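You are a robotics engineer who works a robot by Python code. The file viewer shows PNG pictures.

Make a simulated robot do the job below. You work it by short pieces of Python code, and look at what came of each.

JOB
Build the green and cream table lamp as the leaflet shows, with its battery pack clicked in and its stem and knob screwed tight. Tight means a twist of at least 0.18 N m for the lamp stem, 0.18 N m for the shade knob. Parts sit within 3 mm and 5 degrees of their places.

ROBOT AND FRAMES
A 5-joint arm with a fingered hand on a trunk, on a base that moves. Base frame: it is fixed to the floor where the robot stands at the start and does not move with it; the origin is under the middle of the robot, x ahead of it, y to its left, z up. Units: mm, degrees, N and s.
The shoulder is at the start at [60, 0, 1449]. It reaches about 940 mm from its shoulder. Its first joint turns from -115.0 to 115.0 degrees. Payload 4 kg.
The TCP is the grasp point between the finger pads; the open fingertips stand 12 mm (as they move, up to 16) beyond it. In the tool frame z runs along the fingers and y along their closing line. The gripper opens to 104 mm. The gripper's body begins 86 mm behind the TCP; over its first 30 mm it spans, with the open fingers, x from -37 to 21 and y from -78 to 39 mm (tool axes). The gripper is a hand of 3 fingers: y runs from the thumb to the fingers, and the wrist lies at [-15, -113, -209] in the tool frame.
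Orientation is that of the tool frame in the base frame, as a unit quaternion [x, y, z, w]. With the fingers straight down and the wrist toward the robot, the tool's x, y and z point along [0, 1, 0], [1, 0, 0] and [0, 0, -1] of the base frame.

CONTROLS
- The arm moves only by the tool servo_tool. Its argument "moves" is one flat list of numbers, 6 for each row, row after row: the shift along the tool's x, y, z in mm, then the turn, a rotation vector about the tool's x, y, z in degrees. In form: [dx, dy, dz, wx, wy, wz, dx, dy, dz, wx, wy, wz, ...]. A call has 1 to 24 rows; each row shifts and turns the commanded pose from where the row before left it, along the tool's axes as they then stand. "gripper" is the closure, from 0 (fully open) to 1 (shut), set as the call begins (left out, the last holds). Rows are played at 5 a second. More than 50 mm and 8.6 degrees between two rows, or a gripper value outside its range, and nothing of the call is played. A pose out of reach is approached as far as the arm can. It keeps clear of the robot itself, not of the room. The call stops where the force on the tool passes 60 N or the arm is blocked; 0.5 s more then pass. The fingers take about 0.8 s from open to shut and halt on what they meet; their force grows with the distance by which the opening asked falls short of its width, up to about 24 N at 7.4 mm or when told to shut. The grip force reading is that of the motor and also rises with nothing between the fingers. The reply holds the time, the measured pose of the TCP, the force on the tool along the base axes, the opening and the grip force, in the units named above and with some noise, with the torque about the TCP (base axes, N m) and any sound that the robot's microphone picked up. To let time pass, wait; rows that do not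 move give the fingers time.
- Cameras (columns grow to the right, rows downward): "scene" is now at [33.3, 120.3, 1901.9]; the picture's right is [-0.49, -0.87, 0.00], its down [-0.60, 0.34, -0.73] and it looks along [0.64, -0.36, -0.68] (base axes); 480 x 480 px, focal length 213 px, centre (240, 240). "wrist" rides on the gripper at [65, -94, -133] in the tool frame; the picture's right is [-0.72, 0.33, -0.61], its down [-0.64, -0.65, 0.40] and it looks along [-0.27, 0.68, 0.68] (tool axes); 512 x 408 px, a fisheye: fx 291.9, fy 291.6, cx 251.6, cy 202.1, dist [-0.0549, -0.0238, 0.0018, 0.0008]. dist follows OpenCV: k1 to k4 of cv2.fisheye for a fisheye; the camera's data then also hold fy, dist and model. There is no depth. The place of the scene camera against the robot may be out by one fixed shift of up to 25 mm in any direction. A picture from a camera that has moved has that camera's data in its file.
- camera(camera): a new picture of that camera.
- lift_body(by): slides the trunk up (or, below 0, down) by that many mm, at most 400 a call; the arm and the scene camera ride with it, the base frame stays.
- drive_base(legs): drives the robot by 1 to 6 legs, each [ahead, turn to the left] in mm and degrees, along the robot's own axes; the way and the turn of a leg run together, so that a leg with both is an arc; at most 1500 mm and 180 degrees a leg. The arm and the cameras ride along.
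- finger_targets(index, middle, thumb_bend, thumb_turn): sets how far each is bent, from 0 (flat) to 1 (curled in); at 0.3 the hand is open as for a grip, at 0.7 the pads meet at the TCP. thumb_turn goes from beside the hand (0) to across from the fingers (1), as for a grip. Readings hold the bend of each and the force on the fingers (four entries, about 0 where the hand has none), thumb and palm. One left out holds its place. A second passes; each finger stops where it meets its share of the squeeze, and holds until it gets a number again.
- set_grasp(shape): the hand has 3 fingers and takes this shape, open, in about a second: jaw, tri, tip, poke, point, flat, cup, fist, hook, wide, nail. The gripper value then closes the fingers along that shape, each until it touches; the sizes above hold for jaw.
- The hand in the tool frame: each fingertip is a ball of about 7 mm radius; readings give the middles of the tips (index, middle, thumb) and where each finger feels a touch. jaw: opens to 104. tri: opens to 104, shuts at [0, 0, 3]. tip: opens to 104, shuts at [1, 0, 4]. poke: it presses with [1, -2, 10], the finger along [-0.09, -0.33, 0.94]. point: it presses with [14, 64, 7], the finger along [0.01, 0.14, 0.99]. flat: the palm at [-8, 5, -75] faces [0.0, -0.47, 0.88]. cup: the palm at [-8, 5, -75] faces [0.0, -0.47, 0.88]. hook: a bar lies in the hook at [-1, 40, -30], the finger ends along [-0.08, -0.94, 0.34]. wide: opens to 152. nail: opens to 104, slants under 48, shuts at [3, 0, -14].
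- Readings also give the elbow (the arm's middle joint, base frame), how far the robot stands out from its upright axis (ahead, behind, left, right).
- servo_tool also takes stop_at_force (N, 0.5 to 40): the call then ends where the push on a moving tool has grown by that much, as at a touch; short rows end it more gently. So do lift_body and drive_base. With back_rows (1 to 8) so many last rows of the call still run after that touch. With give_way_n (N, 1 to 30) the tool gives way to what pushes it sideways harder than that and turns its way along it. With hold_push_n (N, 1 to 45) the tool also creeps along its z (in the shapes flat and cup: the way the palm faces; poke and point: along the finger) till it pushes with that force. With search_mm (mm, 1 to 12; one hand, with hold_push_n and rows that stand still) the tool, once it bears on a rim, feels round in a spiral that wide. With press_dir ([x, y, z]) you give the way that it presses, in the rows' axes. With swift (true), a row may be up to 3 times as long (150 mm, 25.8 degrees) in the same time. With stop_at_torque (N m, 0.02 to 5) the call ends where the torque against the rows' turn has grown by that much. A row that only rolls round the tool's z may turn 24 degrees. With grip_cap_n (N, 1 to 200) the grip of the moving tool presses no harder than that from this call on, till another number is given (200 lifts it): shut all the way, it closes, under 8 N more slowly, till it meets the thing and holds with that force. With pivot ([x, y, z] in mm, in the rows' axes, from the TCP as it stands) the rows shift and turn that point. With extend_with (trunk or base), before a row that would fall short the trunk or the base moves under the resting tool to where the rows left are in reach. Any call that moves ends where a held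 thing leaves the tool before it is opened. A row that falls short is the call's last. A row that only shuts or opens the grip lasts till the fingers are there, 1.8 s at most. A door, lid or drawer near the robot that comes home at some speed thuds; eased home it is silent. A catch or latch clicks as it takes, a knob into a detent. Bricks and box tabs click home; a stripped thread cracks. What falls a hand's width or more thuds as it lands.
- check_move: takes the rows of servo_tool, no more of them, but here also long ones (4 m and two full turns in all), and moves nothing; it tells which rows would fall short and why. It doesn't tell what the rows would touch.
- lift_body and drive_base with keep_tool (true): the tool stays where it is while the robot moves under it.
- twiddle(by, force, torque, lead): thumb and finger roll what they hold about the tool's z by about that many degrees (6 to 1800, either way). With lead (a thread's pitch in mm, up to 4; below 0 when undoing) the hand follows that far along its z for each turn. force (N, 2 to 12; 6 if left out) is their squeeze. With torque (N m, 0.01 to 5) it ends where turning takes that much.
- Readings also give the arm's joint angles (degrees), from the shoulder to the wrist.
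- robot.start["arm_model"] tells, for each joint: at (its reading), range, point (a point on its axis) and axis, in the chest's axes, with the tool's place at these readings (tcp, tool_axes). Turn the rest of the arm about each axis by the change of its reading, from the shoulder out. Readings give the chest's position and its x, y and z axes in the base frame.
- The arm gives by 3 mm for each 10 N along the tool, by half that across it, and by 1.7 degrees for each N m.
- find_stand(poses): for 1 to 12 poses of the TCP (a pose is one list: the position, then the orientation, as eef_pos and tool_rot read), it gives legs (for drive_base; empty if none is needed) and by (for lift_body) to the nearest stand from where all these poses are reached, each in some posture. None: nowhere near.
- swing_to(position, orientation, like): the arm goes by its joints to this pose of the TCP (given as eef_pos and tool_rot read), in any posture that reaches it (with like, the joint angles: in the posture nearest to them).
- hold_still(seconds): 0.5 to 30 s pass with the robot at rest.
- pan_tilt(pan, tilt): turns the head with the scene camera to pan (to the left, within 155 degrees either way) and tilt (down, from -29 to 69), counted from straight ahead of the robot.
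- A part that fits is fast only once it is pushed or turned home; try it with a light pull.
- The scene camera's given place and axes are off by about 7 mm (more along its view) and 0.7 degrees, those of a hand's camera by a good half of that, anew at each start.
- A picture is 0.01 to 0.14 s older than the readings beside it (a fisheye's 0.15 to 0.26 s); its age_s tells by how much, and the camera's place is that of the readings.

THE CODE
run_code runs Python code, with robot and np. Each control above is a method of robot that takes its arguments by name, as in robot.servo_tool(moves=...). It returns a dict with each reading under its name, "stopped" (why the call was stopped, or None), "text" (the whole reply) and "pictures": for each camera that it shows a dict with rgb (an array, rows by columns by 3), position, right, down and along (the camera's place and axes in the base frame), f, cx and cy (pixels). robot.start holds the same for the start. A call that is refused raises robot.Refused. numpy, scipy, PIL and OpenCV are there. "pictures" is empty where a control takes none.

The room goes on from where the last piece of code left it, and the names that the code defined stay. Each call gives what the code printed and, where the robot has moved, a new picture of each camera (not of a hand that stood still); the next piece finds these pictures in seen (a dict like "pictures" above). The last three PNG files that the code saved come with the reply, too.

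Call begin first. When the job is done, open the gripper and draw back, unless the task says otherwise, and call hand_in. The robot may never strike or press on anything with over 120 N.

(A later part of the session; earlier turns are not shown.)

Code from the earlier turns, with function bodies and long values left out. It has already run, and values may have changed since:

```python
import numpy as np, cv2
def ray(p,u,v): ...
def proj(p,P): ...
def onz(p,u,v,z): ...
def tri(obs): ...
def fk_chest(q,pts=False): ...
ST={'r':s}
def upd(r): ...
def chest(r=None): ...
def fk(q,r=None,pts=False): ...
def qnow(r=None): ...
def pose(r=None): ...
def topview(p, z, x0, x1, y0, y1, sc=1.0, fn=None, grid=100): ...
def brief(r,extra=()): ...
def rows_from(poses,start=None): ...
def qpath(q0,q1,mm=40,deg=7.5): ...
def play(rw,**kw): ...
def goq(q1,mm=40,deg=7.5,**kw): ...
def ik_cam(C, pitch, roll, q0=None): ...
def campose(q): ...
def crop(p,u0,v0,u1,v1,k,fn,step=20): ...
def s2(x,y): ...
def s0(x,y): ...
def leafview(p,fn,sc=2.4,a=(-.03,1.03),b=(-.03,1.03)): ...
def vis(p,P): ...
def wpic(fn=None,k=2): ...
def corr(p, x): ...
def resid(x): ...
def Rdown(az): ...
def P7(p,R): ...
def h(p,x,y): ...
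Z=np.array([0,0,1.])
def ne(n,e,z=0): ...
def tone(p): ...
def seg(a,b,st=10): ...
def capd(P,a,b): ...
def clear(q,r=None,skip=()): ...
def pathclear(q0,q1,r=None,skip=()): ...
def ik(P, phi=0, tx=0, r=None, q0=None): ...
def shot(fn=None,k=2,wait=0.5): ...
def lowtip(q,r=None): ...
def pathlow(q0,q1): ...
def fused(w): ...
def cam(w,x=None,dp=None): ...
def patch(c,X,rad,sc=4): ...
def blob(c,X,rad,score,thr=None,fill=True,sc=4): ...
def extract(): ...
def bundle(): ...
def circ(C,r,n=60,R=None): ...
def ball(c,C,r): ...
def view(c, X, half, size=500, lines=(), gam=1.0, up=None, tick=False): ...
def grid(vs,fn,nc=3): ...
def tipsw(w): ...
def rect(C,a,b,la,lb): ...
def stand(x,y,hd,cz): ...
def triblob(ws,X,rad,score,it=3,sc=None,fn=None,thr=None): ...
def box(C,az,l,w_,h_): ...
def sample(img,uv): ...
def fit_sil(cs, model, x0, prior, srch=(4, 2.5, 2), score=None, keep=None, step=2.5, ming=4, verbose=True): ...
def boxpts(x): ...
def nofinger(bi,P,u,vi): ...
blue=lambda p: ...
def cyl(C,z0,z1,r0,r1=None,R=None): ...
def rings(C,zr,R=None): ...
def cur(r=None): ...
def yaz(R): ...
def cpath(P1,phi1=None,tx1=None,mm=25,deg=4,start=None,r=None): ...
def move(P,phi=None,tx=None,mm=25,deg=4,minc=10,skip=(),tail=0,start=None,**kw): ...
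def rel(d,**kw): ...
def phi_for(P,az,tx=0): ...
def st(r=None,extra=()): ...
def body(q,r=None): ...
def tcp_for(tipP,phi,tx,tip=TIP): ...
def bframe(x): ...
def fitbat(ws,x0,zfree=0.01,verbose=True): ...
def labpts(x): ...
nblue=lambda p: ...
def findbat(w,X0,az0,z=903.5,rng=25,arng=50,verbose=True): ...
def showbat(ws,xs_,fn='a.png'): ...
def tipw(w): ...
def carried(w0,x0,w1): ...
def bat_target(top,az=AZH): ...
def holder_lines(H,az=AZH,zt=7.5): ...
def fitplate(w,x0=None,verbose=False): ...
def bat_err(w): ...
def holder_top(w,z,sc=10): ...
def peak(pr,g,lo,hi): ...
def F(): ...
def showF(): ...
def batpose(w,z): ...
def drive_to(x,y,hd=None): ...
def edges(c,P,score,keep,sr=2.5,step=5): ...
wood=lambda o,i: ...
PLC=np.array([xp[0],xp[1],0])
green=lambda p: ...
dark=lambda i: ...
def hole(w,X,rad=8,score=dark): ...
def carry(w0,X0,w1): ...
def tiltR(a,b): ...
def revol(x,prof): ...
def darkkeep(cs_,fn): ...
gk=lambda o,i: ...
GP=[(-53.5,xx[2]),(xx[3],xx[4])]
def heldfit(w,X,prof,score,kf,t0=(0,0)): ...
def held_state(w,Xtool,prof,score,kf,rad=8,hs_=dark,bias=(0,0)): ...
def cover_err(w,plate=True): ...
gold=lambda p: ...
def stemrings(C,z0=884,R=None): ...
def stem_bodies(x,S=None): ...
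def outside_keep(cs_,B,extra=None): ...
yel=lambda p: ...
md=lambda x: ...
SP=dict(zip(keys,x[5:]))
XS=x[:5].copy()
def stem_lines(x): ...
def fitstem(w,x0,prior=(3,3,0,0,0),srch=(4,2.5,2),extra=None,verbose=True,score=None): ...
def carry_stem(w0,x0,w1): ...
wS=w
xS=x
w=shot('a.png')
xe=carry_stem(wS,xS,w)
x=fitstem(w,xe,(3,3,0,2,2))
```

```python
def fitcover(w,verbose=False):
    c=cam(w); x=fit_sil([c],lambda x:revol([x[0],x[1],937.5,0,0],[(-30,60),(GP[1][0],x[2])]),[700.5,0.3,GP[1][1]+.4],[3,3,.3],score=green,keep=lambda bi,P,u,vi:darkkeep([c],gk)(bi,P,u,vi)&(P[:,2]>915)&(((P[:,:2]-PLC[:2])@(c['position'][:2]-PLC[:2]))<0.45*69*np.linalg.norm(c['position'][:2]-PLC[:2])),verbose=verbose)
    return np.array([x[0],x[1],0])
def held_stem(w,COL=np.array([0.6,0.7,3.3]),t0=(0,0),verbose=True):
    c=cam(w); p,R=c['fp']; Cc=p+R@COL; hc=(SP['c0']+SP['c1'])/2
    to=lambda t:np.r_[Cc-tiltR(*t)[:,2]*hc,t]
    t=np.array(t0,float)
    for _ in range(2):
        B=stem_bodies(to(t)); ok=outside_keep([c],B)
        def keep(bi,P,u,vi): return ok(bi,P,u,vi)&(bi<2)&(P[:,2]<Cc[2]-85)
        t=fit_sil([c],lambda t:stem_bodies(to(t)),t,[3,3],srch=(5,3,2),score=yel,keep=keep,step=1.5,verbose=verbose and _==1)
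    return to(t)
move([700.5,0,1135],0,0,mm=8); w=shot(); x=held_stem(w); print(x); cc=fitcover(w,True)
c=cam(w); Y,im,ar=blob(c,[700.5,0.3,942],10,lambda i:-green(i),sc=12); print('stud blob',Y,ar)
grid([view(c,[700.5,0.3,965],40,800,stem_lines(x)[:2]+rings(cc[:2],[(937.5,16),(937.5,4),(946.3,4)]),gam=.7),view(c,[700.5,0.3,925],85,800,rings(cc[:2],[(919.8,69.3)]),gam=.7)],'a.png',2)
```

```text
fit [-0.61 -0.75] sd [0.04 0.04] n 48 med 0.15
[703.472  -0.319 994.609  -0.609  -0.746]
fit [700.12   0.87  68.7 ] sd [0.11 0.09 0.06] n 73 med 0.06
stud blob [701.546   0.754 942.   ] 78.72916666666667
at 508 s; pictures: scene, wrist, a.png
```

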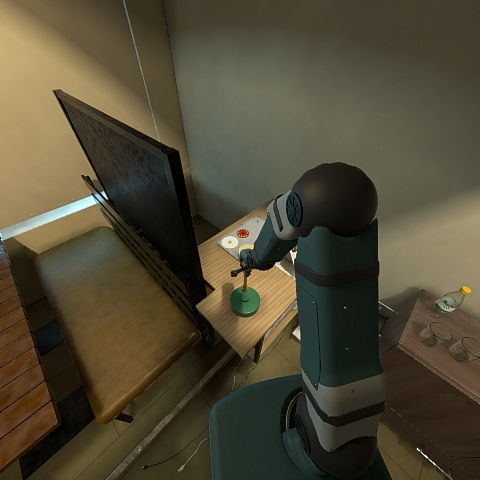

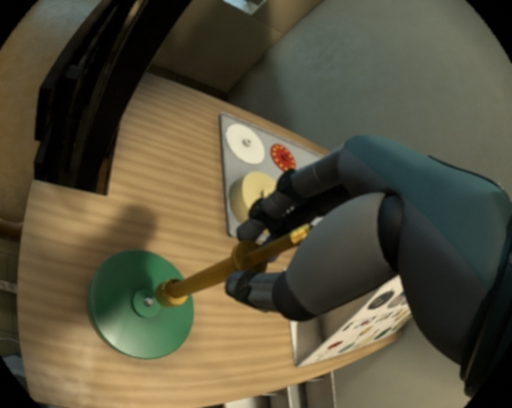

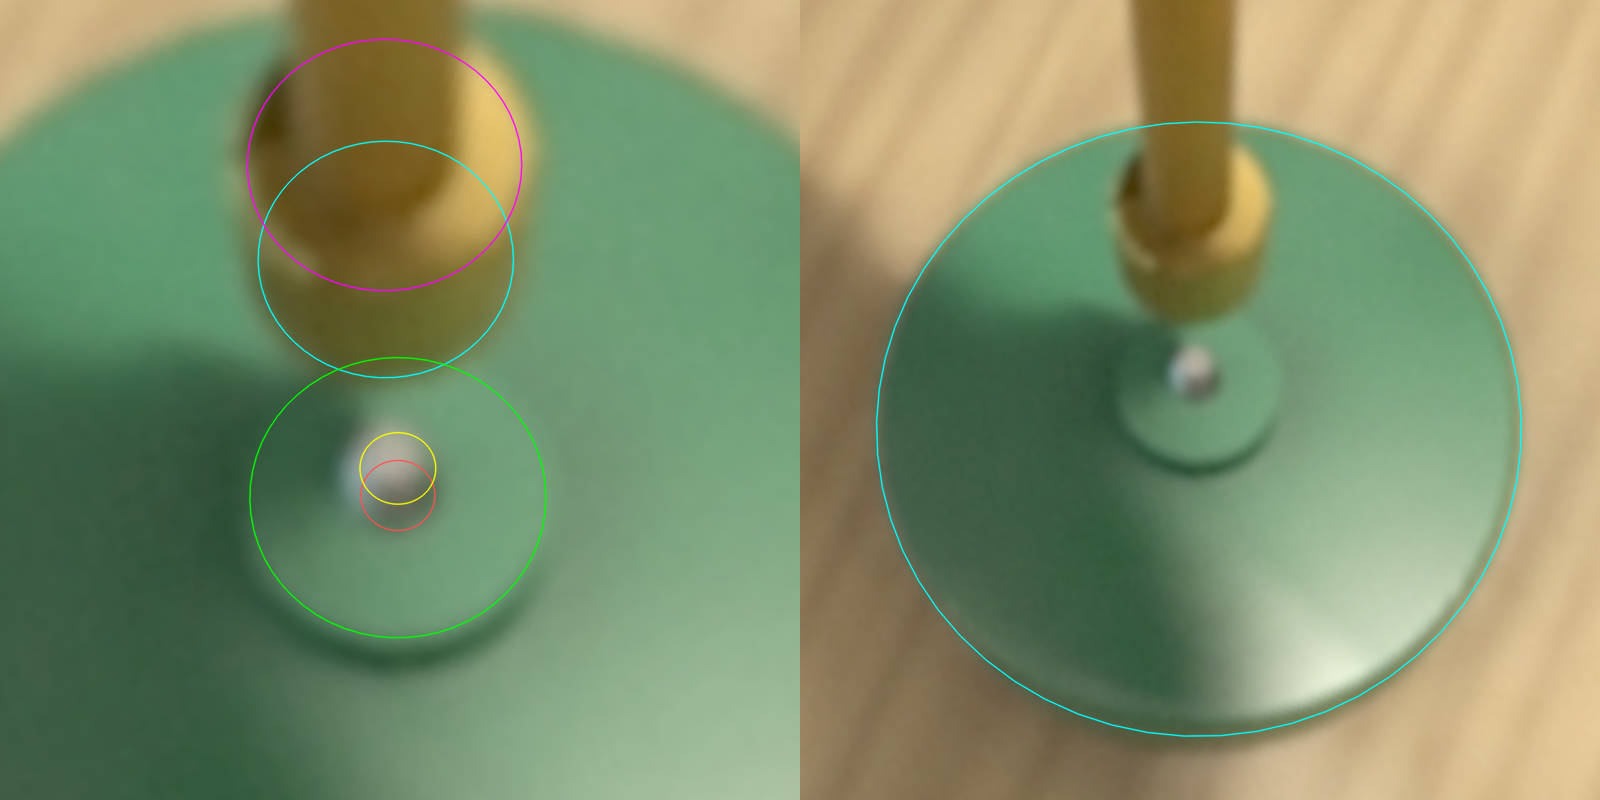

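```python
rg=lambda p:p[...,0]-p[...,1]
def held_stem(w,COL=np.array([0.6,0.7,3.3]),t0=(0,0),verbose=True):
    c=cam(w); p,R=c['fp']; Cc=p+R@COL; hc=(SP['c0']+SP['c1'])/2
    to=lambda t:np.r_[Cc-tiltR(t[0],t[1])[:,2]*hc,t[:2]]
    S=lambda t:dict(SP,rf=SP['rf']+t[2],rs=SP['rs']+t[2],hf=22.)
    t=np.array([*t0,0.8]); img=c['rgb'].astype(float)
    for _ in range(2):
        B=stem_bodies(to(t),S(t)); ok=outside_keep([c],B)
        def keep(bi,P,u,vi):
            cen=proj(c,to(t)[:3]+tiltR(t[0],t[1])[:,2]*((P-to(t)[:3])@Z)[:,None]); n=u-cen; n/=np.linalg.norm(n,axis=1)[:,None]
            return ok(bi,P,u,vi)&(bi<2)&(rg(sample(img,u+4*n))<-8)
        t=fit_sil([c],lambda t:stem_bodies(to(t),S(t)),t,[3,3,1],srch=(5,3,2),score=rg,keep=keep,step=1.2,ming=2,verbose=verbose and _==1)
    return to(t)
SOFF=np.array([0.7,0.0,0])
def stem_err(w):
    x=held_stem(w); cc=fitcover(w); d=cc+SOFF-x[:3]; d[2]=0; print('foot',x.round(2),'cover',cc.round(2),'err',d.round(2)); return d,x,cc
d,x,cc=stem_err(w)
P0,f0,t0=cur(); ax=tiltR(x[3],x[4])[:,2]
move(P0+d+np.array([-ax[0],-ax[1],0])*139+[0,0,-30],f0-x[3],t0-x[4],mm=5); w=shot(); d,x,cc=stem_err(w)
rel(d+[0,0,950-x[2]],mm=3); w=shot(); d,x,cc=stem_err(w); st()
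c=cam(w); grid([view(c,[700.5,0.3,950],30,800,rings(cc[:2],[(937.5,16)])+[circ(x[:3],12.5),circ(x[:3]+22*Z,12.5)],gam=.7),view(c,[700.5,0.3,950],30,800,gam=.7)],'a.png',2)
```

```text
fit [-0.78 -1.03  1.08] sd [0.03 0.04 0.05] n 65 med 0.06
foot [704.15  -0.73 994.62  -0.78  -1.03] cover [700.12   0.87   0.  ] err [-3.33  1.6   0.  ]
fit [-0.14  0.02  0.87] sd [0.06 0.05 0.07] n 95 med 0.28
foot [700.88   0.57 963.74  -0.14   0.02] cover [699.47   0.89   0.  ] err [-0.7   0.32  0.  ]
fit [-0.03  0.06  0.79] sd [0.04 0.04 0.06] n 104 med 0.28
foot [699.94   0.94 950.84  -0.03   0.06] cover [699.54   0.6    0.  ] err [ 0.3  -0.34  0.  ]
t=512.6 P=[ 699.3    0.3 1090.4] phi=0.8 tx=0.8 yaz=-1.8 F=[-0.05, 0.41, -1.92] T=[0.0, 0.05, -0.02] w=17.5 g=7.6 ff=[3.0, 3.3, 0.1, 0.1, 5.9, 0.0] tips=[[9.0, 16.5, 4.5], [-9.9, 14.9, 3.2], [1.2, -16.3, 3.5]] stop=None
    touch : [[6.5, 12.0, 4.0], [-6.0, 10.9, 2.9], [0.9, -9.5, 2.3]]
at 513 s; pictures: scene, wrist, a.png
```

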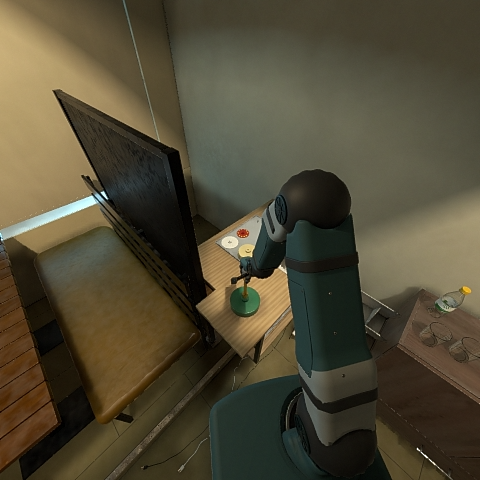

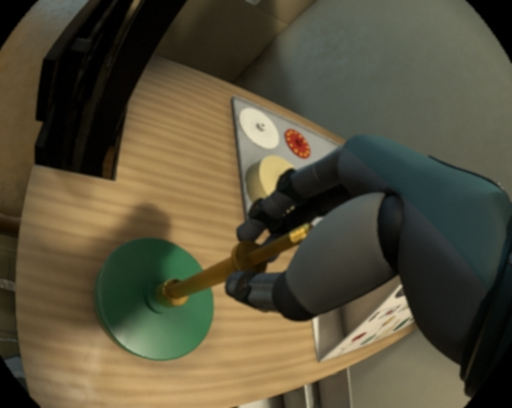

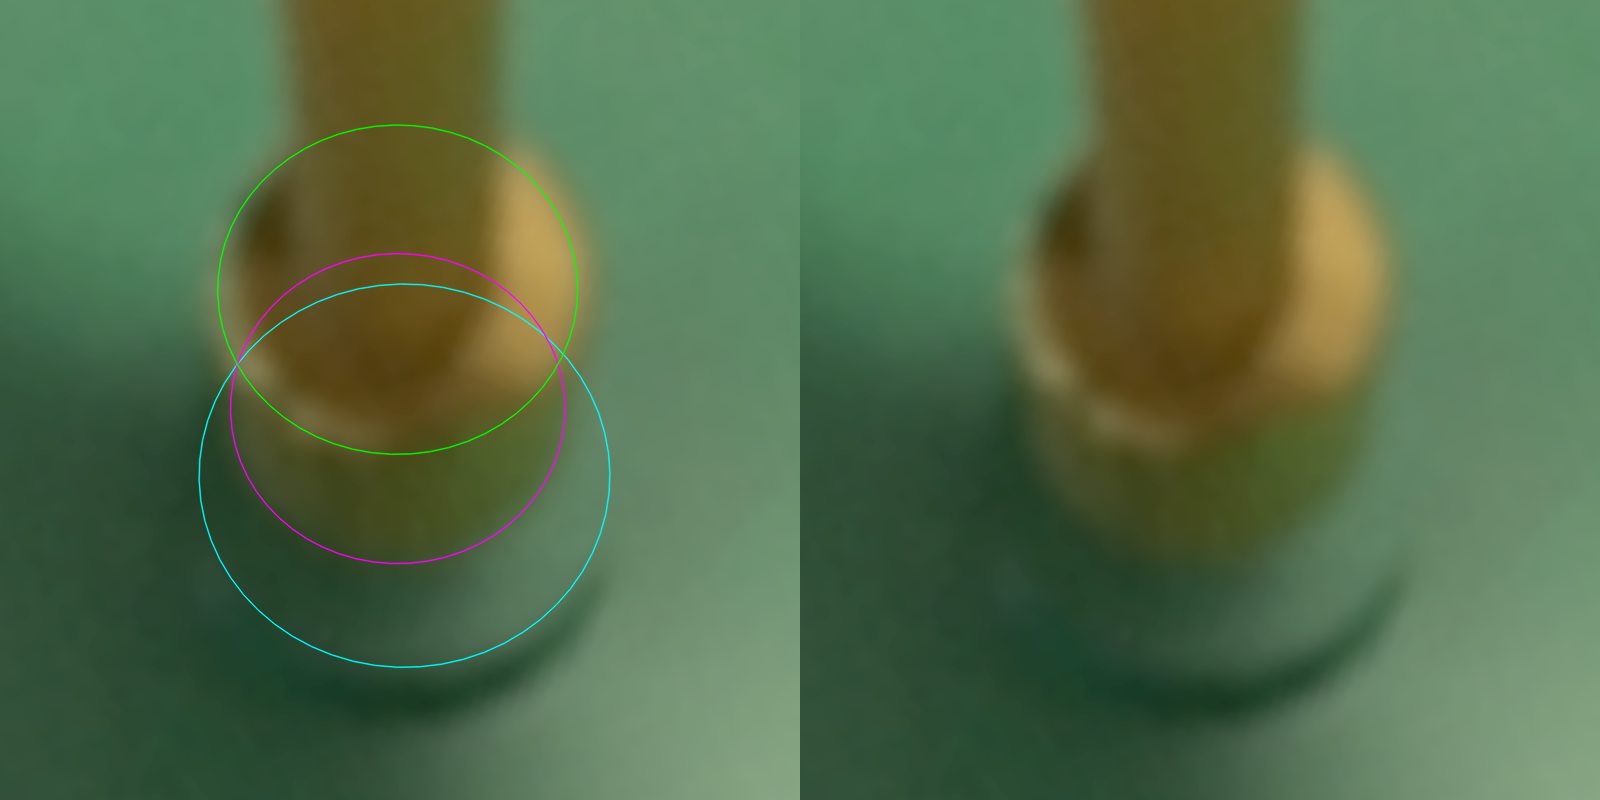

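```python
rel([0.2,-0.2,-14],mm=0.7,stop_at_force=1.6); w=shot(wait=1); d,x,cc=stem_err(w); st()
c=cam(w); grid([view(c,[700.5,0.3,950],30,800,rings(cc[:2],[(937.5,16)])+[circ(x[:3],12.5),circ(x[:3]+22*Z,12.5)],gam=.7),view(c,[700.5,0.3,950],30,800,gam=.7)],'a.png',2)
```

```text
STOPPED stopped in row 14: the force on the tool changed by as much as was asked; the commanded pose now lies on the row's line, as far along as the tool got
fit [ 0.21 -0.49  0.92] sd [0.04 0.05 0.05] n 107 med 0.29
foot [700.38   0.68 942.8    0.21  -0.49] cover [699.     0.25   0.  ] err [-0.68 -0.43  0.  ]
t=516.8 P=[ 698.7   -0.8 1082.2] phi=0.8 tx=0.8 yaz=-1.8 F=[-0.82, -1.03, -2.99] T=[0.01, -0.02, -0.02] w=17.7 g=8.2 ff=[3.1, 4.1, 0.0, 0.0, 6.8, 0.0] tips=[[8.9, 16.2, 3.8], [-9.3, 16.5, 4.5], [0.3, -15.7, 2.4]] stop=None
    touch : [[5.8, 11.9, 3.7], [-6.5, 11.0, 4.1], [-0.9, -10.0, 2.9]]
at 517 s; pictures: scene, wrist, a.png
```

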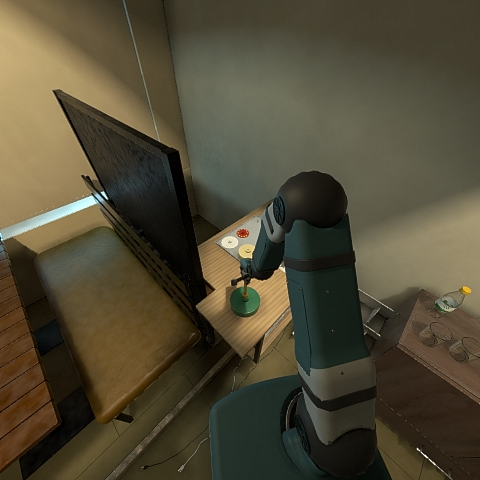

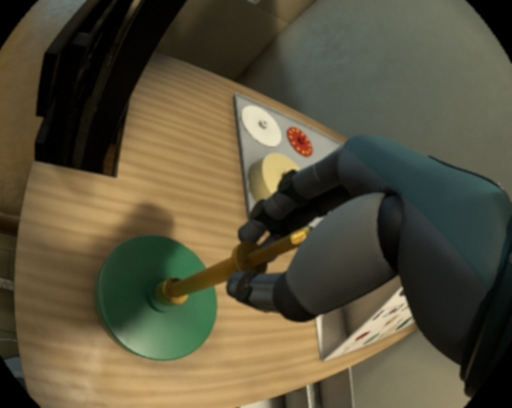

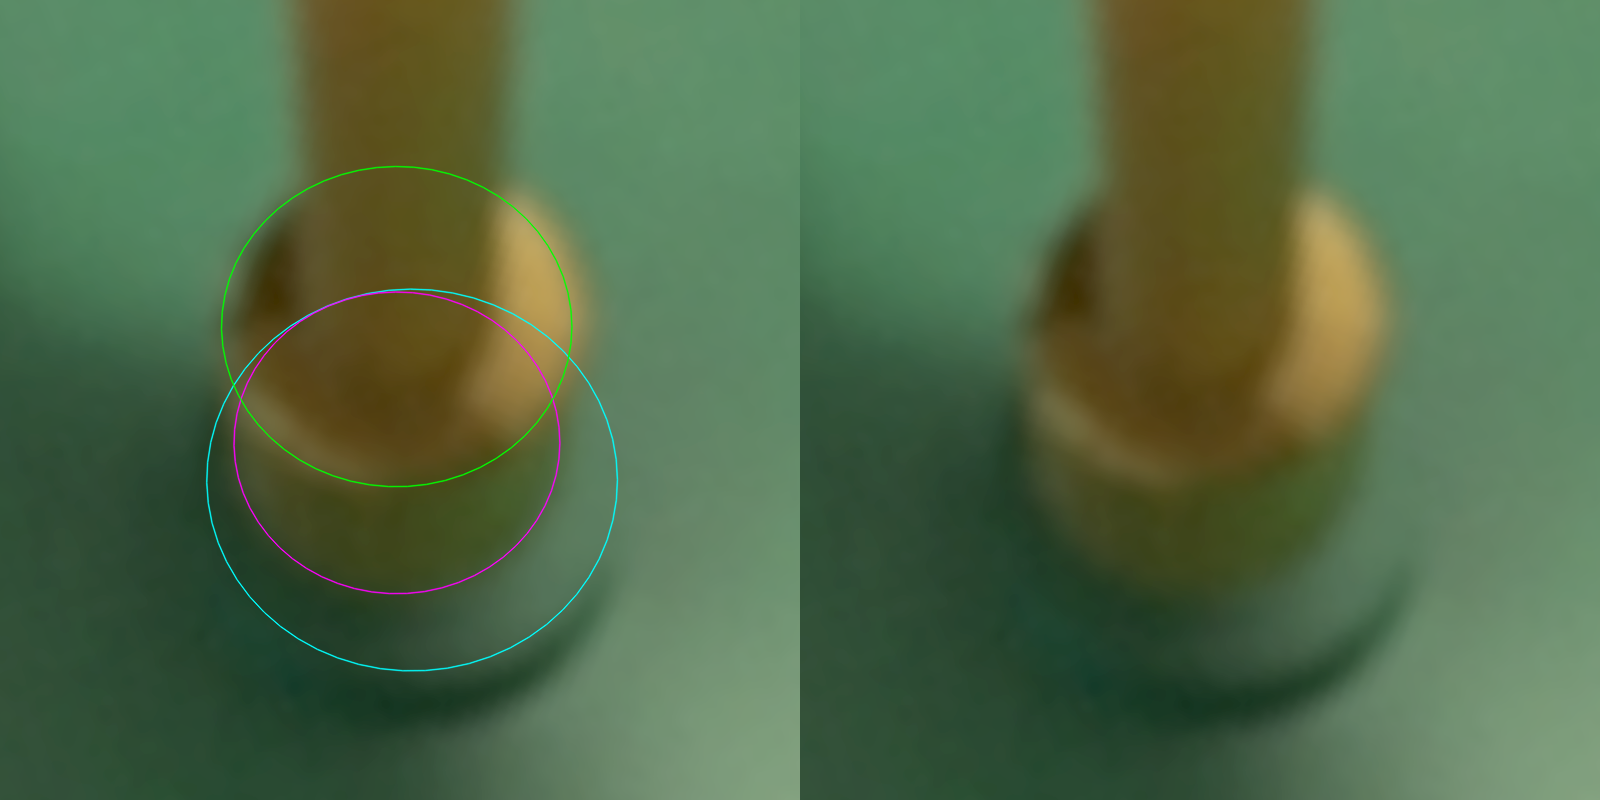

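```python
rel([0,0,0.8],tail=3); print(F())
rel([-0.5,-0.6,-1.3],tail=3); print(F())
r=robot.servo_tool(moves=[0]*18,gripper=0.755); w=shot(wait=1); st()
x=fitstem(w,[700.3,0.4,942.8,0,0],(1,1,0,3,3))
c=cam(w); grid([view(c,[700.5,0.3,1050],90,800,stem_lines(x),gam=.7)],'a.png',1)
```

```text
[-0.11  0.   -2.57]
[ 0.1  -0.2  -1.46]
t=521.1 P=[ 698.6    0.  1081.6] phi=0.7 tx=0.8 yaz=-1.8 F=[0.25, -0.09, 0.02] T=[-0.01, 0.0, -0.02] w=25.0 g=0.0 ff=[0.0, 0.0, 0.0, 0.1, 0.0, 0.0] tips=[[8.6, 19.9, 4.5], [-7.8, 19.2, 3.9], [-0.6, -20.3, 3.3]] stop=None
fit [700.05   1.51 942.8    0.26   0.25] sd [0.19 0.19 0.   0.09 0.09] n 151 med 0.34
at 521 s; pictures: scene, wrist, a.png
```

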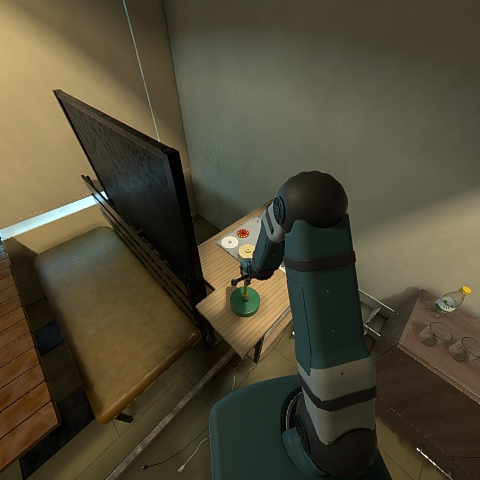

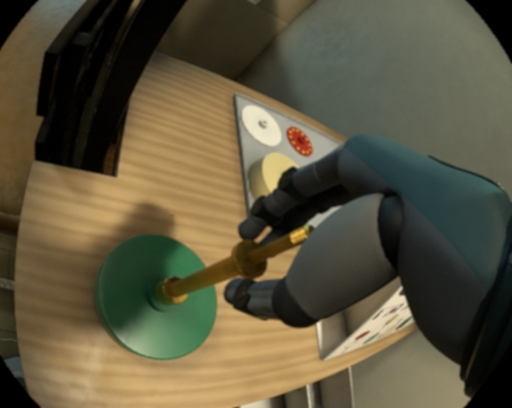

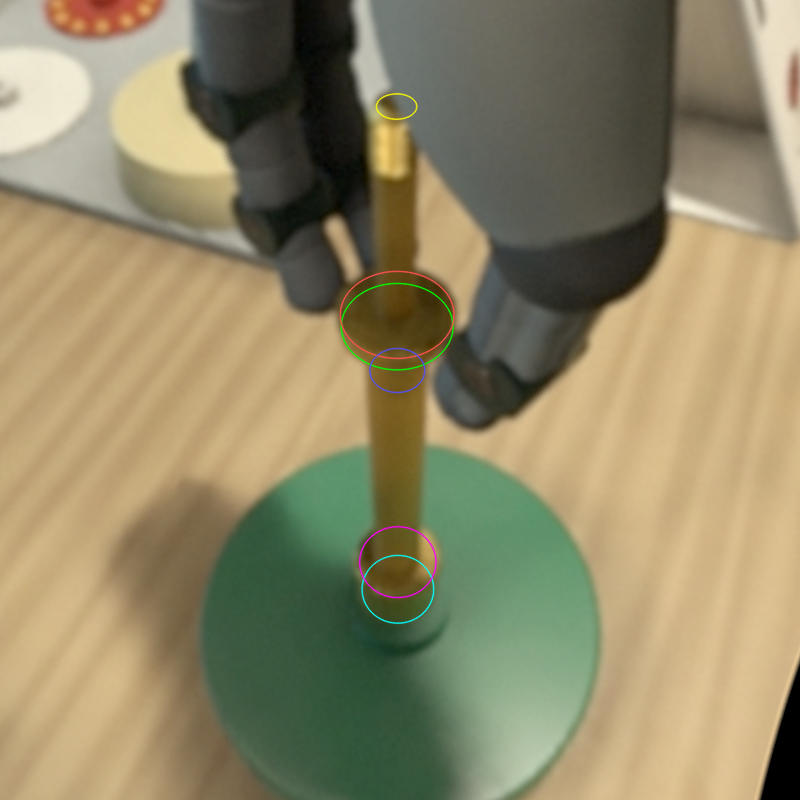

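```python
robot.servo_tool(moves=[0]*6,gripper=0.5); rel([0,0,85],mm=12); robot.set_grasp(shape='tip'); robot.servo_tool(moves=[0]*6,gripper=0.7); ST['open']=24
move([700.3,0.5,1160],0,0); w=shot(); ws=[w]
move([700.3,0.5,1123],0,0,mm=6,stop_at_force=2); w=shot(); ws.append(w)
XL=fitstem(ws,[700.3,0.4,942.8,0,0],(2,2,2,0,0))
x=fitstem(w,XL,(2,2,0,0,0)); p,R=cam(w)['fp']; print(R.T@(x[:3]+SP['L']*Z-p)); st()
c=cam(w); grid([view(c,[700.5,0.3,1110],50,800,stem_lines(x)+[(ball(c,t,7),3) for t in tipsw(w)],gam=.7)],'a.png',1)
```

```text
fit [701.64  -0.04 940.78   0.     0.  ] sd [0.2  0.15 0.37 0.   0.  ] n 215 med 0.35
fit [701.44   0.27 940.78   0.     0.  ] sd [0.08 0.07 0.   0.   0.  ] n 123 med 0.32
[ 0.935  0.7   -3.896]
t=530.9 P=[ 700.2   -0.9 1122.5] phi=-0.1 tx=-0.0 yaz=-0.8 F=[0.1, 0.21, 0.07] T=[0.02, 0.03, -0.01] w=31.2 g=0.1 ff=[0.0, 0.0, 0.0, 0.0, 0.0, 0.1] tips=[[-0.3, 23.4, 3.3], [-8.8, -3.6, -47.1], [-0.4, -23.1, 3.0]] stop=None
at 531 s; pictures: scene, wrist, a.png
```

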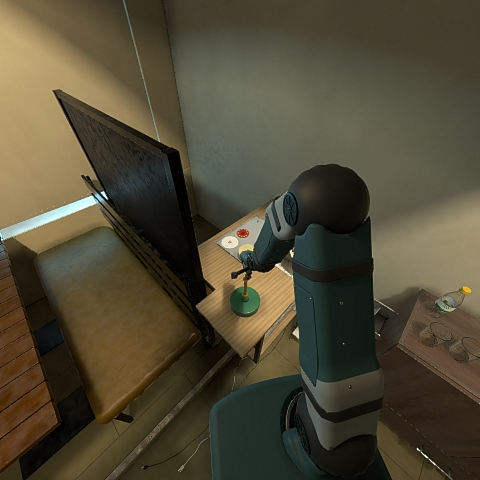

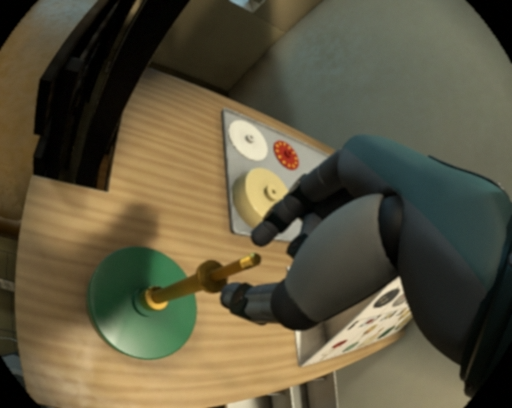

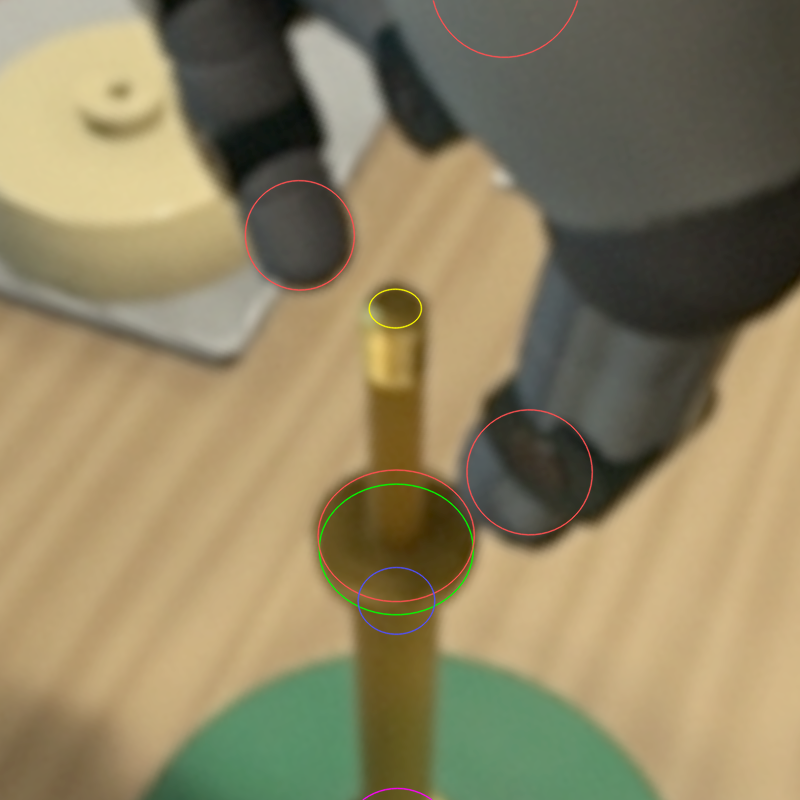

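```python
rel([0.5,0.5,-1],tail=1)
robot.servo_tool(moves=[0]*6,gripper=0.88); robot.servo_tool(moves=[0]*12,gripper=0.99,grip_cap_n=3); w0=shot(); st()
r=robot.twiddle(by=90,force=4,lead=1.25); st(r)
w=shot(); st()
def stem_h(w): 
    x=fitstem(w,XL,(0.4,0.4,3,0,0),verbose=False); return x
print(stem_h(w0),stem_h(w))
grid([view(cam(w_),[700.5,0.3,1110],50,700,stem_lines(XL)+[(ball(cam(w_),t,7),3) for t in tipsw(w_)],gam=.7) for w_ in(w0,w)],'a.png',2)
```

```text
t=534.4 P=[ 700.3   -0.7 1122.1] phi=0.0 tx=-0.0 yaz=-0.8 F=[-0.09, 0.1, 0.88] T=[0.0, 0.02, -0.02] w=0.5 g=3.1 ff=[4.7, 0.0, 0.0, 0.0, 4.8, 0.0] tips=[[1.2, 8.3, 4.1], [-8.9, -2.7, -52.9], [-0.1, -8.3, 2.6]] stop=None
    touch : [[2.2, 4.5, 4.5], None, [0.9, -2.8, 4.1]]
t=541.3 P=[ 701.4   -1.9 1122.1] phi=0.0 tx=-0.0 yaz=-0.8 F=[-0.1, -0.2, 0.1] T=[-0.03, -0.01, 0.02] w=4.6 g=0.1 ff=[0.0, 0.1, 0.0, 0.0, 0.0, 0.0] tips=[[6.2, 12.0, 4.1], [-8.7, -2.5, -44.8], [-5.0, -12.4, 4.2]] stop=None
    fingers rolled : 89.0
    strokes : 3
t=542.0 P=[ 701.4   -1.9 1122.2] phi=0.0 tx=-0.0 yaz=-0.8 F=[0.12, -0.05, 0.22] T=[-0.01, 0.01, 0.0] w=14.3 g=0.1 ff=[0.1, 0.1, 0.1, 0.1, 0.0, 0.0] tips=[[0.3, 13.3, 3.4], [-9.3, -4.4, -46.4], [-0.3, -14.1, 3.4]] stop=None
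[700.366   1.917 944.615   0.      0.   ] [700.757   0.458 943.715   0.      0.   ]
at 542 s; pictures: scene, wrist, a.png
```

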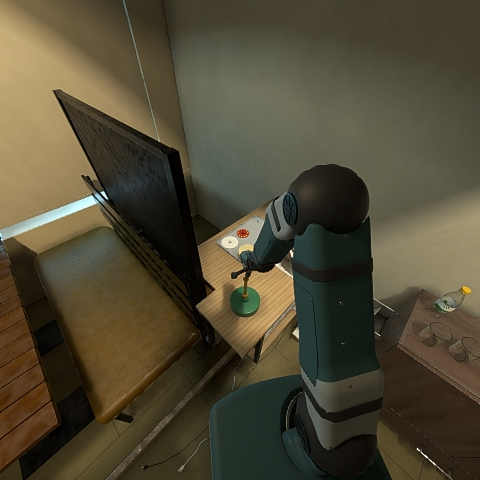

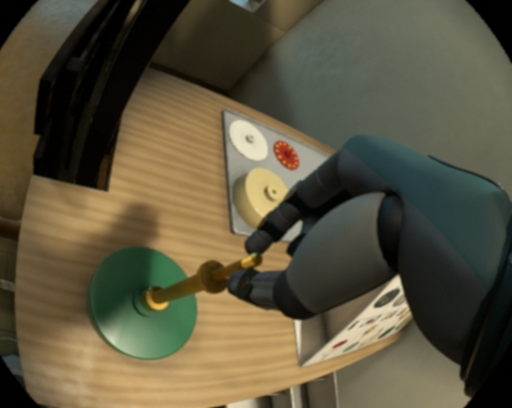

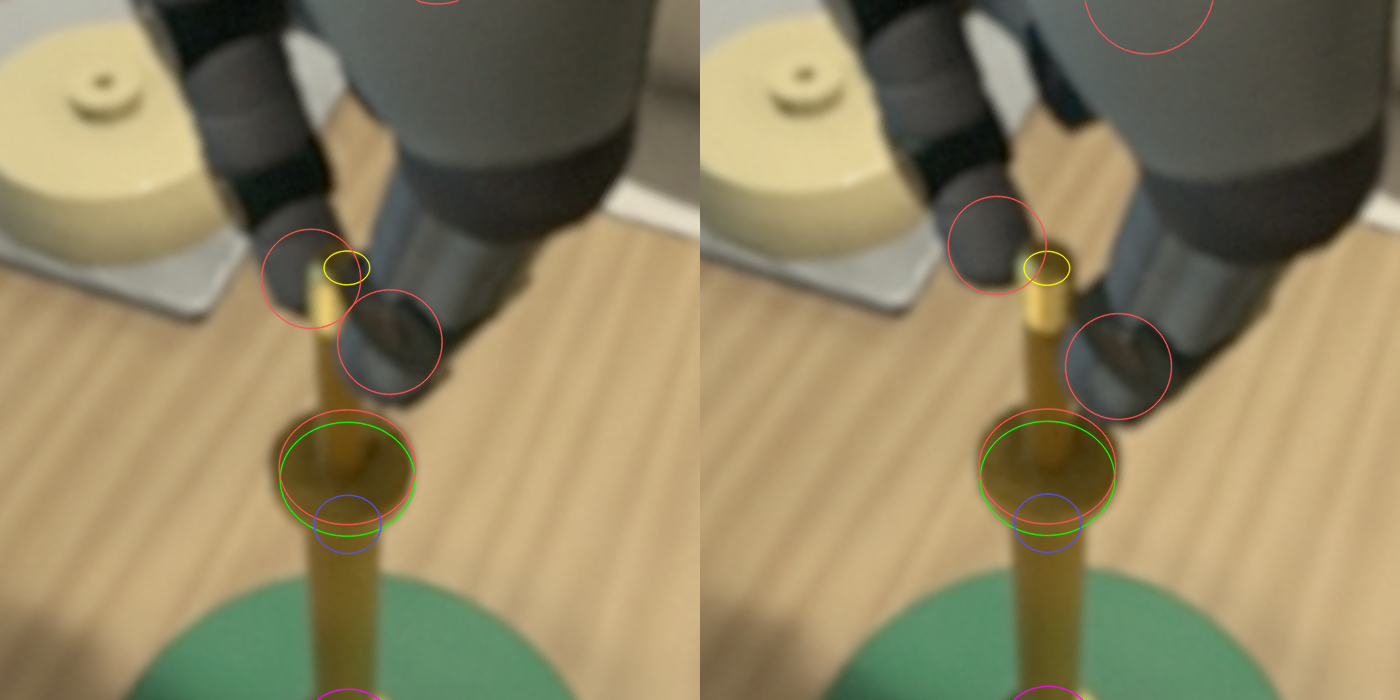

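```python
def stem_h(w):
    cc=fitcover(w); c=cam(w); x0=np.array([cc[0]+0.8,cc[1]+0.0,942.5,0,0])
    x=fitstem(w,x0,(0.03,0.03,4,0,0),verbose=False,extra=lambda bi,P,u,vi:(bi==2)|(bi==0)); 
    # collar centre by its own outline, crossed with the lamp's axis
    B=stem_bodies(x); y=fit_sil([c],lambda y:[cyl(y[:3],-1.8,1.8,y[3])],[x[0],x[1],x[2]+135.8,11.8],[2,2,0,.5],score=lambda p:-p[...,2],keep=lambda bi,P,u,vi:outside_keep([c],B)(2,P,u,vi),step=1.2,verbose=False)
    d=y[:3]-c['position']; t=((x0[:2]-c['position'][:2])@d[:2])/(d[:2]@d[:2]); Q=c['position']+t*d
    return round(Q[2]-135.8,2),np.round(np.cross(d[:2]/np.linalg.norm(d[:2]),Q[:2]-x0[:2]),2),round(y[3],2)
print(stem_h(ws[1]),stem_h(w0),stem_h(w))
r=robot.twiddle(by=360,force=4,lead=1.25); st(r); w=shot(); print(stem_h(w))
```

```text
(np.float64(943.91), np.float64(0.43), np.float64(11.54)) (np.float64(944.93), np.float64(0.88), np.float64(11.35)) (np.float64(944.57), np.float64(0.2), np.float64(11.48))
t=549.2 P=[ 701.4   -1.7 1122.2] phi=0.0 tx=-0.0 yaz=-0.8 F=[-0.18, -0.25, 0.55] T=[-0.01, -0.04, 0.01] w=11.8 g=0.2 ff=[0.0, 0.1, 0.0, 0.0, 0.1, 0.1] tips=[[0.0, 13.1, 3.9], [-8.8, -3.2, -45.1], [0.5, -13.9, 3.4]] stop=it turns too hard, or the strokes slip, at about 0.02 N m
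    fingers rolled : 89.0
    strokes : 2
(np.float64(944.49), np.float64(0.23), np.float64(11.47))
at 550 s; pictures: scene, wrist
```

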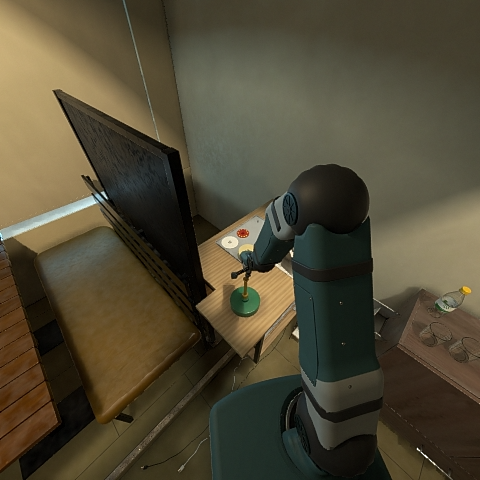

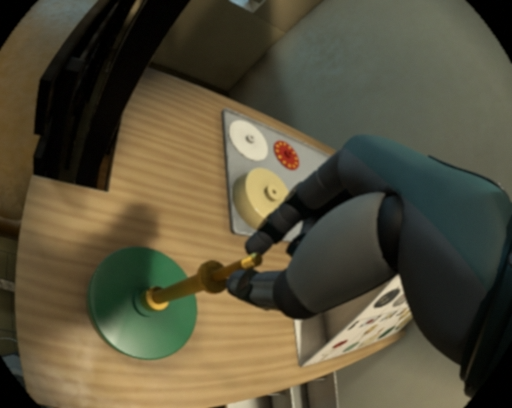

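```python
r=robot.twiddle(by=360,force=9,lead=1.25); st(r); w=shot(); print(stem_h(w))
grid([view(cam(w_),[700.5,0.3,1110],50,700,stem_lines(XL)+[(ball(cam(w_),t,7),3) for t in tipsw(w_)],gam=.7) for w_ in(w,)]+[view(cam(w),[700.5,0.3,950],30,700,gam=.7)],'a.png',2)
```

```text
t=556.7 P=[ 701.5   -1.7 1121.8] phi=0.0 tx=-0.0 yaz=-0.8 F=[0.02, -0.08, 0.0] T=[0.03, -0.02, -0.01] w=14.9 g=0.0 ff=[0.1, 0.0, 0.1, 0.0, 0.0, 0.0] tips=[[0.5, 13.5, 4.3], [-8.7, -2.5, -44.3], [0.7, -14.3, 3.4]] stop=it turns too hard, or the strokes slip, at about 0.02 N m
    fingers rolled : 88.0
    strokes : 2
(np.float64(944.66), np.float64(0.2), np.float64(11.46))
at 557 s; pictures: scene, wrist, a.png
```

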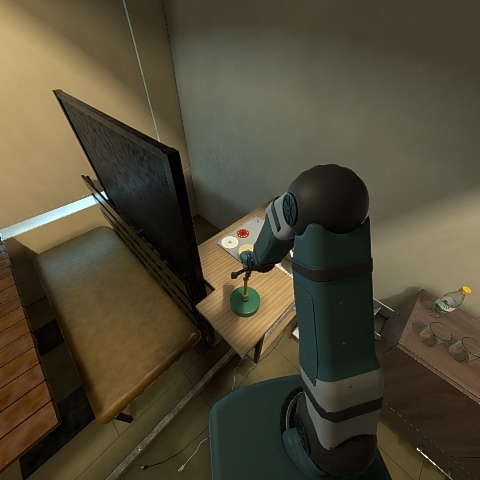

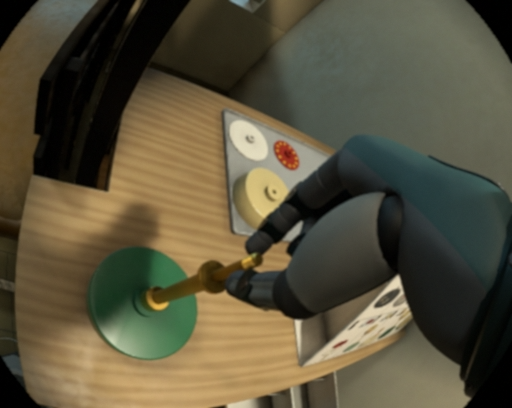

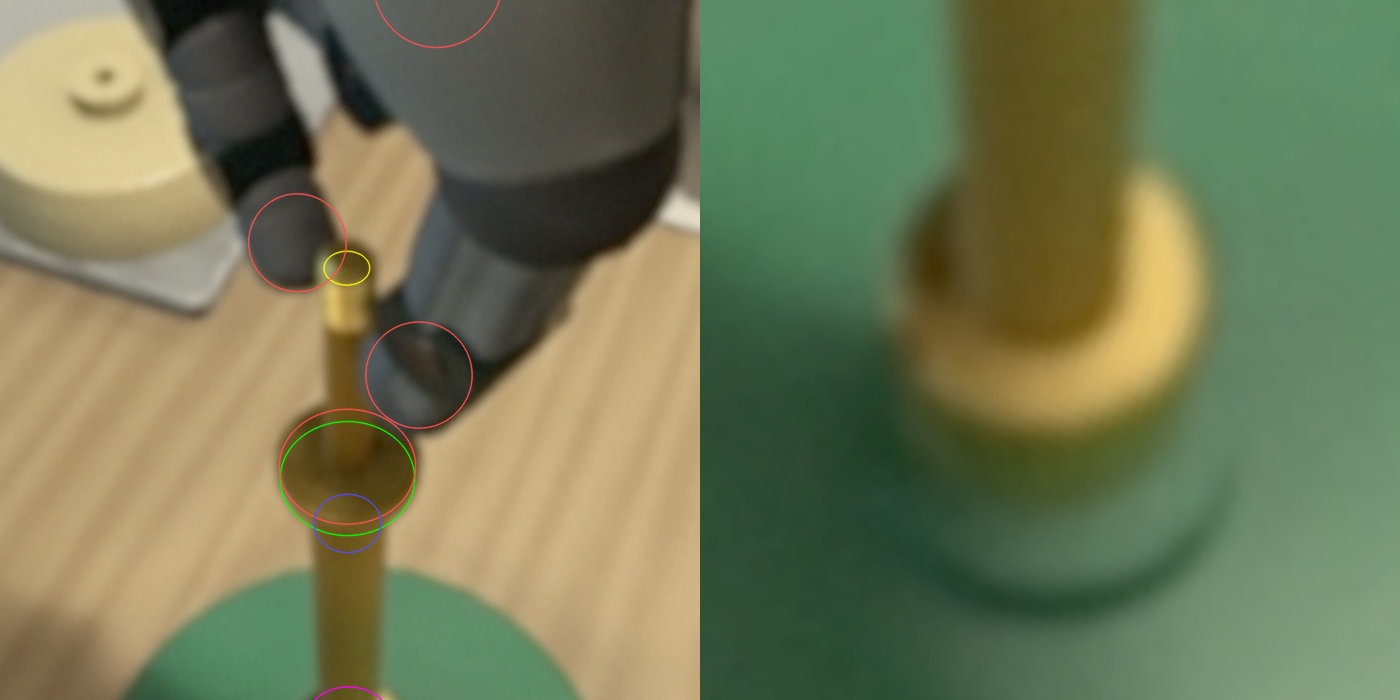

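```python
robot.servo_tool(moves=[0]*6,gripper=0.6); ST['open']=28
LX=np.array([700.8,0.0,0])
CT=np.array([0.3,0,3.6])
def collar_z(h): return h+135.8
G=LX+collar_z(943.8)*Z; P=tcp_for(G,8,0,CT)
move(P+[0,0,42],8,0,mm=5); 
for k in range(4):
    r=rel([0,0,-10.5],mm=3,stop_at_force=1.8); print(r['eef_pos'],r['finger forces'],r.get('touch'))
    if r['stopped'] or max(r['finger forces'])>0.4: break
w=shot(); st(); print(stem_h(w))
c=cam(w); grid([view(c,G+[0,0,20],50,800,stem_lines([700.8,0,943.8,0,0])+[(ball(c,t,7),3) for t in tipsw(w)],gam=.7)],'a.png',1)
```

```text
[701.2, -0.3, 1115.5] [0.1, 0.0, 0.0, 0.0, 0.0, 0.0] None
[701.2, 0.1, 1103.1] [0.0, 0.0, 0.0, 0.0, 0.0, 0.0] None
[702.4, 2.4, 1093.4] [0.1, 0.0, 0.0, 0.0, 0.1, 0.1] None
[699.7, 0.8, 1084.0] [0.0, 0.1, 0.0, 0.1, 0.1, 0.0] None
t=564.7 P=[ 699.6    0.8 1084. ] phi=8.3 tx=-0.2 yaz=-12.3 F=[0.27, -0.02, 0.06] T=[0.01, 0.0, 0.03] w=39.7 g=0.1 ff=[0.1, 0.1, 0.0, 0.1, 0.0, 0.0] tips=[[-0.6, 27.4, 3.9], [-9.3, -2.7, -46.5], [-0.4, -29.1, 2.1]] stop=None
(np.float64(944.03), np.float64(0.25), np.float64(11.6))
at 565 s; pictures: scene, wrist, a.png
```

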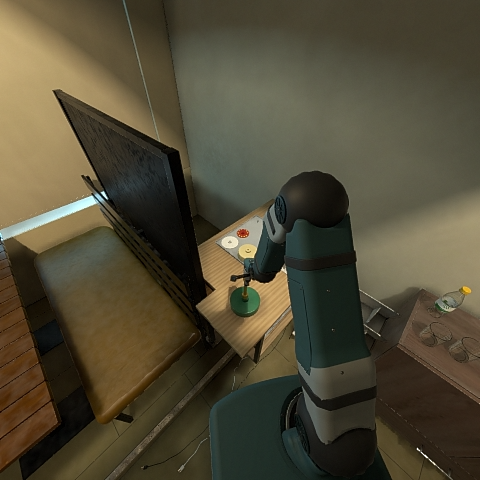

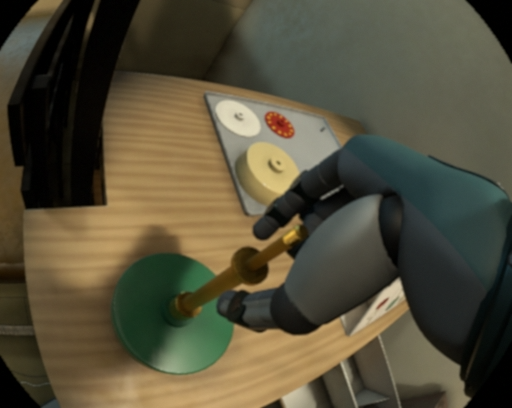

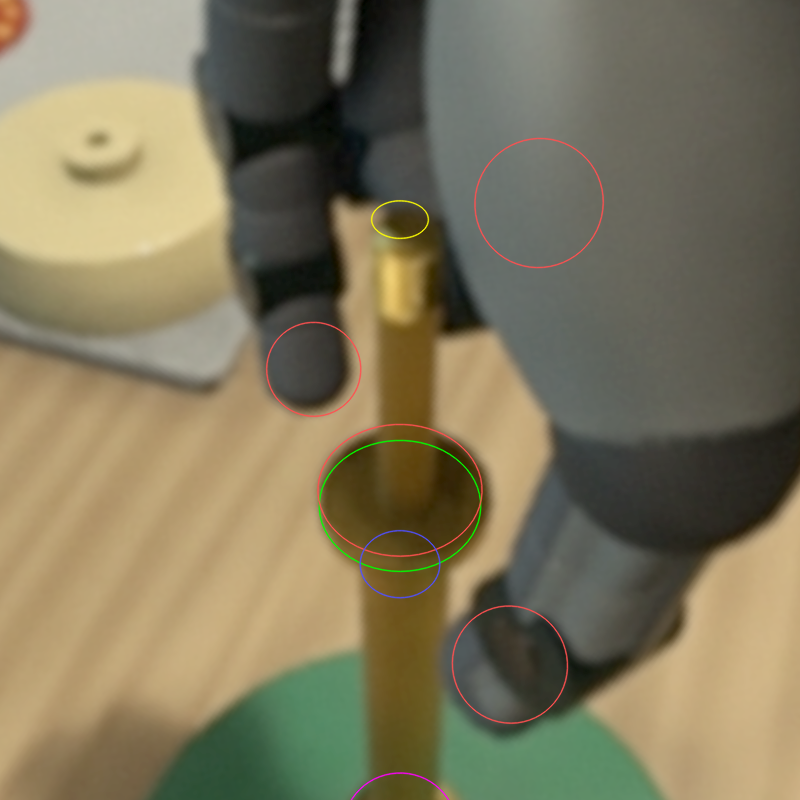

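```python
def collar_tool(w):
    h_,lat,_=stem_h(w); cc=fitcover(w); c=cam(w); p,R=c['fp']; Q=np.array([cc[0]+0.8,cc[1],h_+135.8])
    u=Q[:2]-c['position'][:2]; u/=np.linalg.norm(u); Q[:2]+=lat*np.array([-u[1],u[0]])
    return R.T@(Q-p),h_
ct,h_=collar_tool(w); print(ct,h_); R=pose()[1]
rel(R@(ct-CT),tail=1); w=shot(); print(collar_tool(w))
robot.servo_tool(moves=[0]*6,gripper=0.73); robot.servo_tool(moves=[0]*12,gripper=0.85,grip_cap_n=3); w=shot(); st()
```

```text
[-1.293 -0.494  3.539] 944.03
(array([ 0.842, -0.546,  2.476]), np.float64(943.97))
t=568.3 P=[ 699.9   -0.7 1081.8] phi=8.1 tx=-0.2 yaz=-12.5 F=[0.29, -0.01, 0.21] T=[-0.03, 0.0, -0.05] w=19.2 g=2.9 ff=[3.3, 0.1, 0.0, 0.0, 3.0, 0.0] tips=[[1.1, 16.8, 4.2], [-8.9, -4.0, -52.1], [0.3, -18.1, 3.5]] stop=None
    touch : [[1.2, 10.7, 4.6], None, [-0.2, -12.4, 4.0]]
at 568 s; pictures: scene, wrist
```

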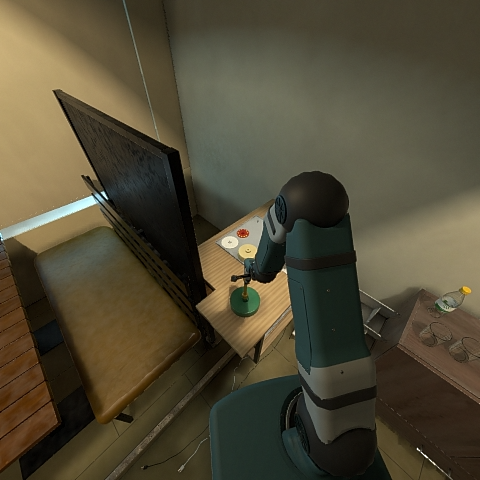

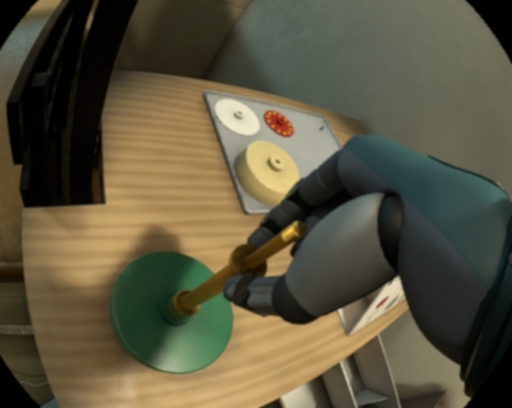

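```python
r=robot.twiddle(by=360,force=6,lead=1.25); st(r); w=shot(); print(collar_tool(w))
c=cam(w); grid([view(c,G+[0,0,20],50,700,[(ball(c,t,7),3) for t in tipsw(w)],gam=.7),view(cam(w),[700.5,0.3,950],30,700,gam=.7)],'a.png',2)
```

```text
t=588.8 P=[ 700.7   -0.4 1082.3] phi=8.1 tx=-0.2 yaz=-12.5 F=[-0.4, 0.1, -0.1] T=[-0.03, 0.01, 0.0] w=25.9 g=0.1 ff=[0.0, 0.0, 0.0, 0.1, 0.1, 0.1] tips=[[8.3, 20.8, 3.8], [-8.7, -1.8, -45.2], [-7.6, -21.0, 3.0]] stop=None
    fingers rolled : 358.0
    strokes : 10
(array([ 0.294, -0.273,  3.853]), np.float64(942.54))
at 589 s; pictures: scene, wrist, a.png
```

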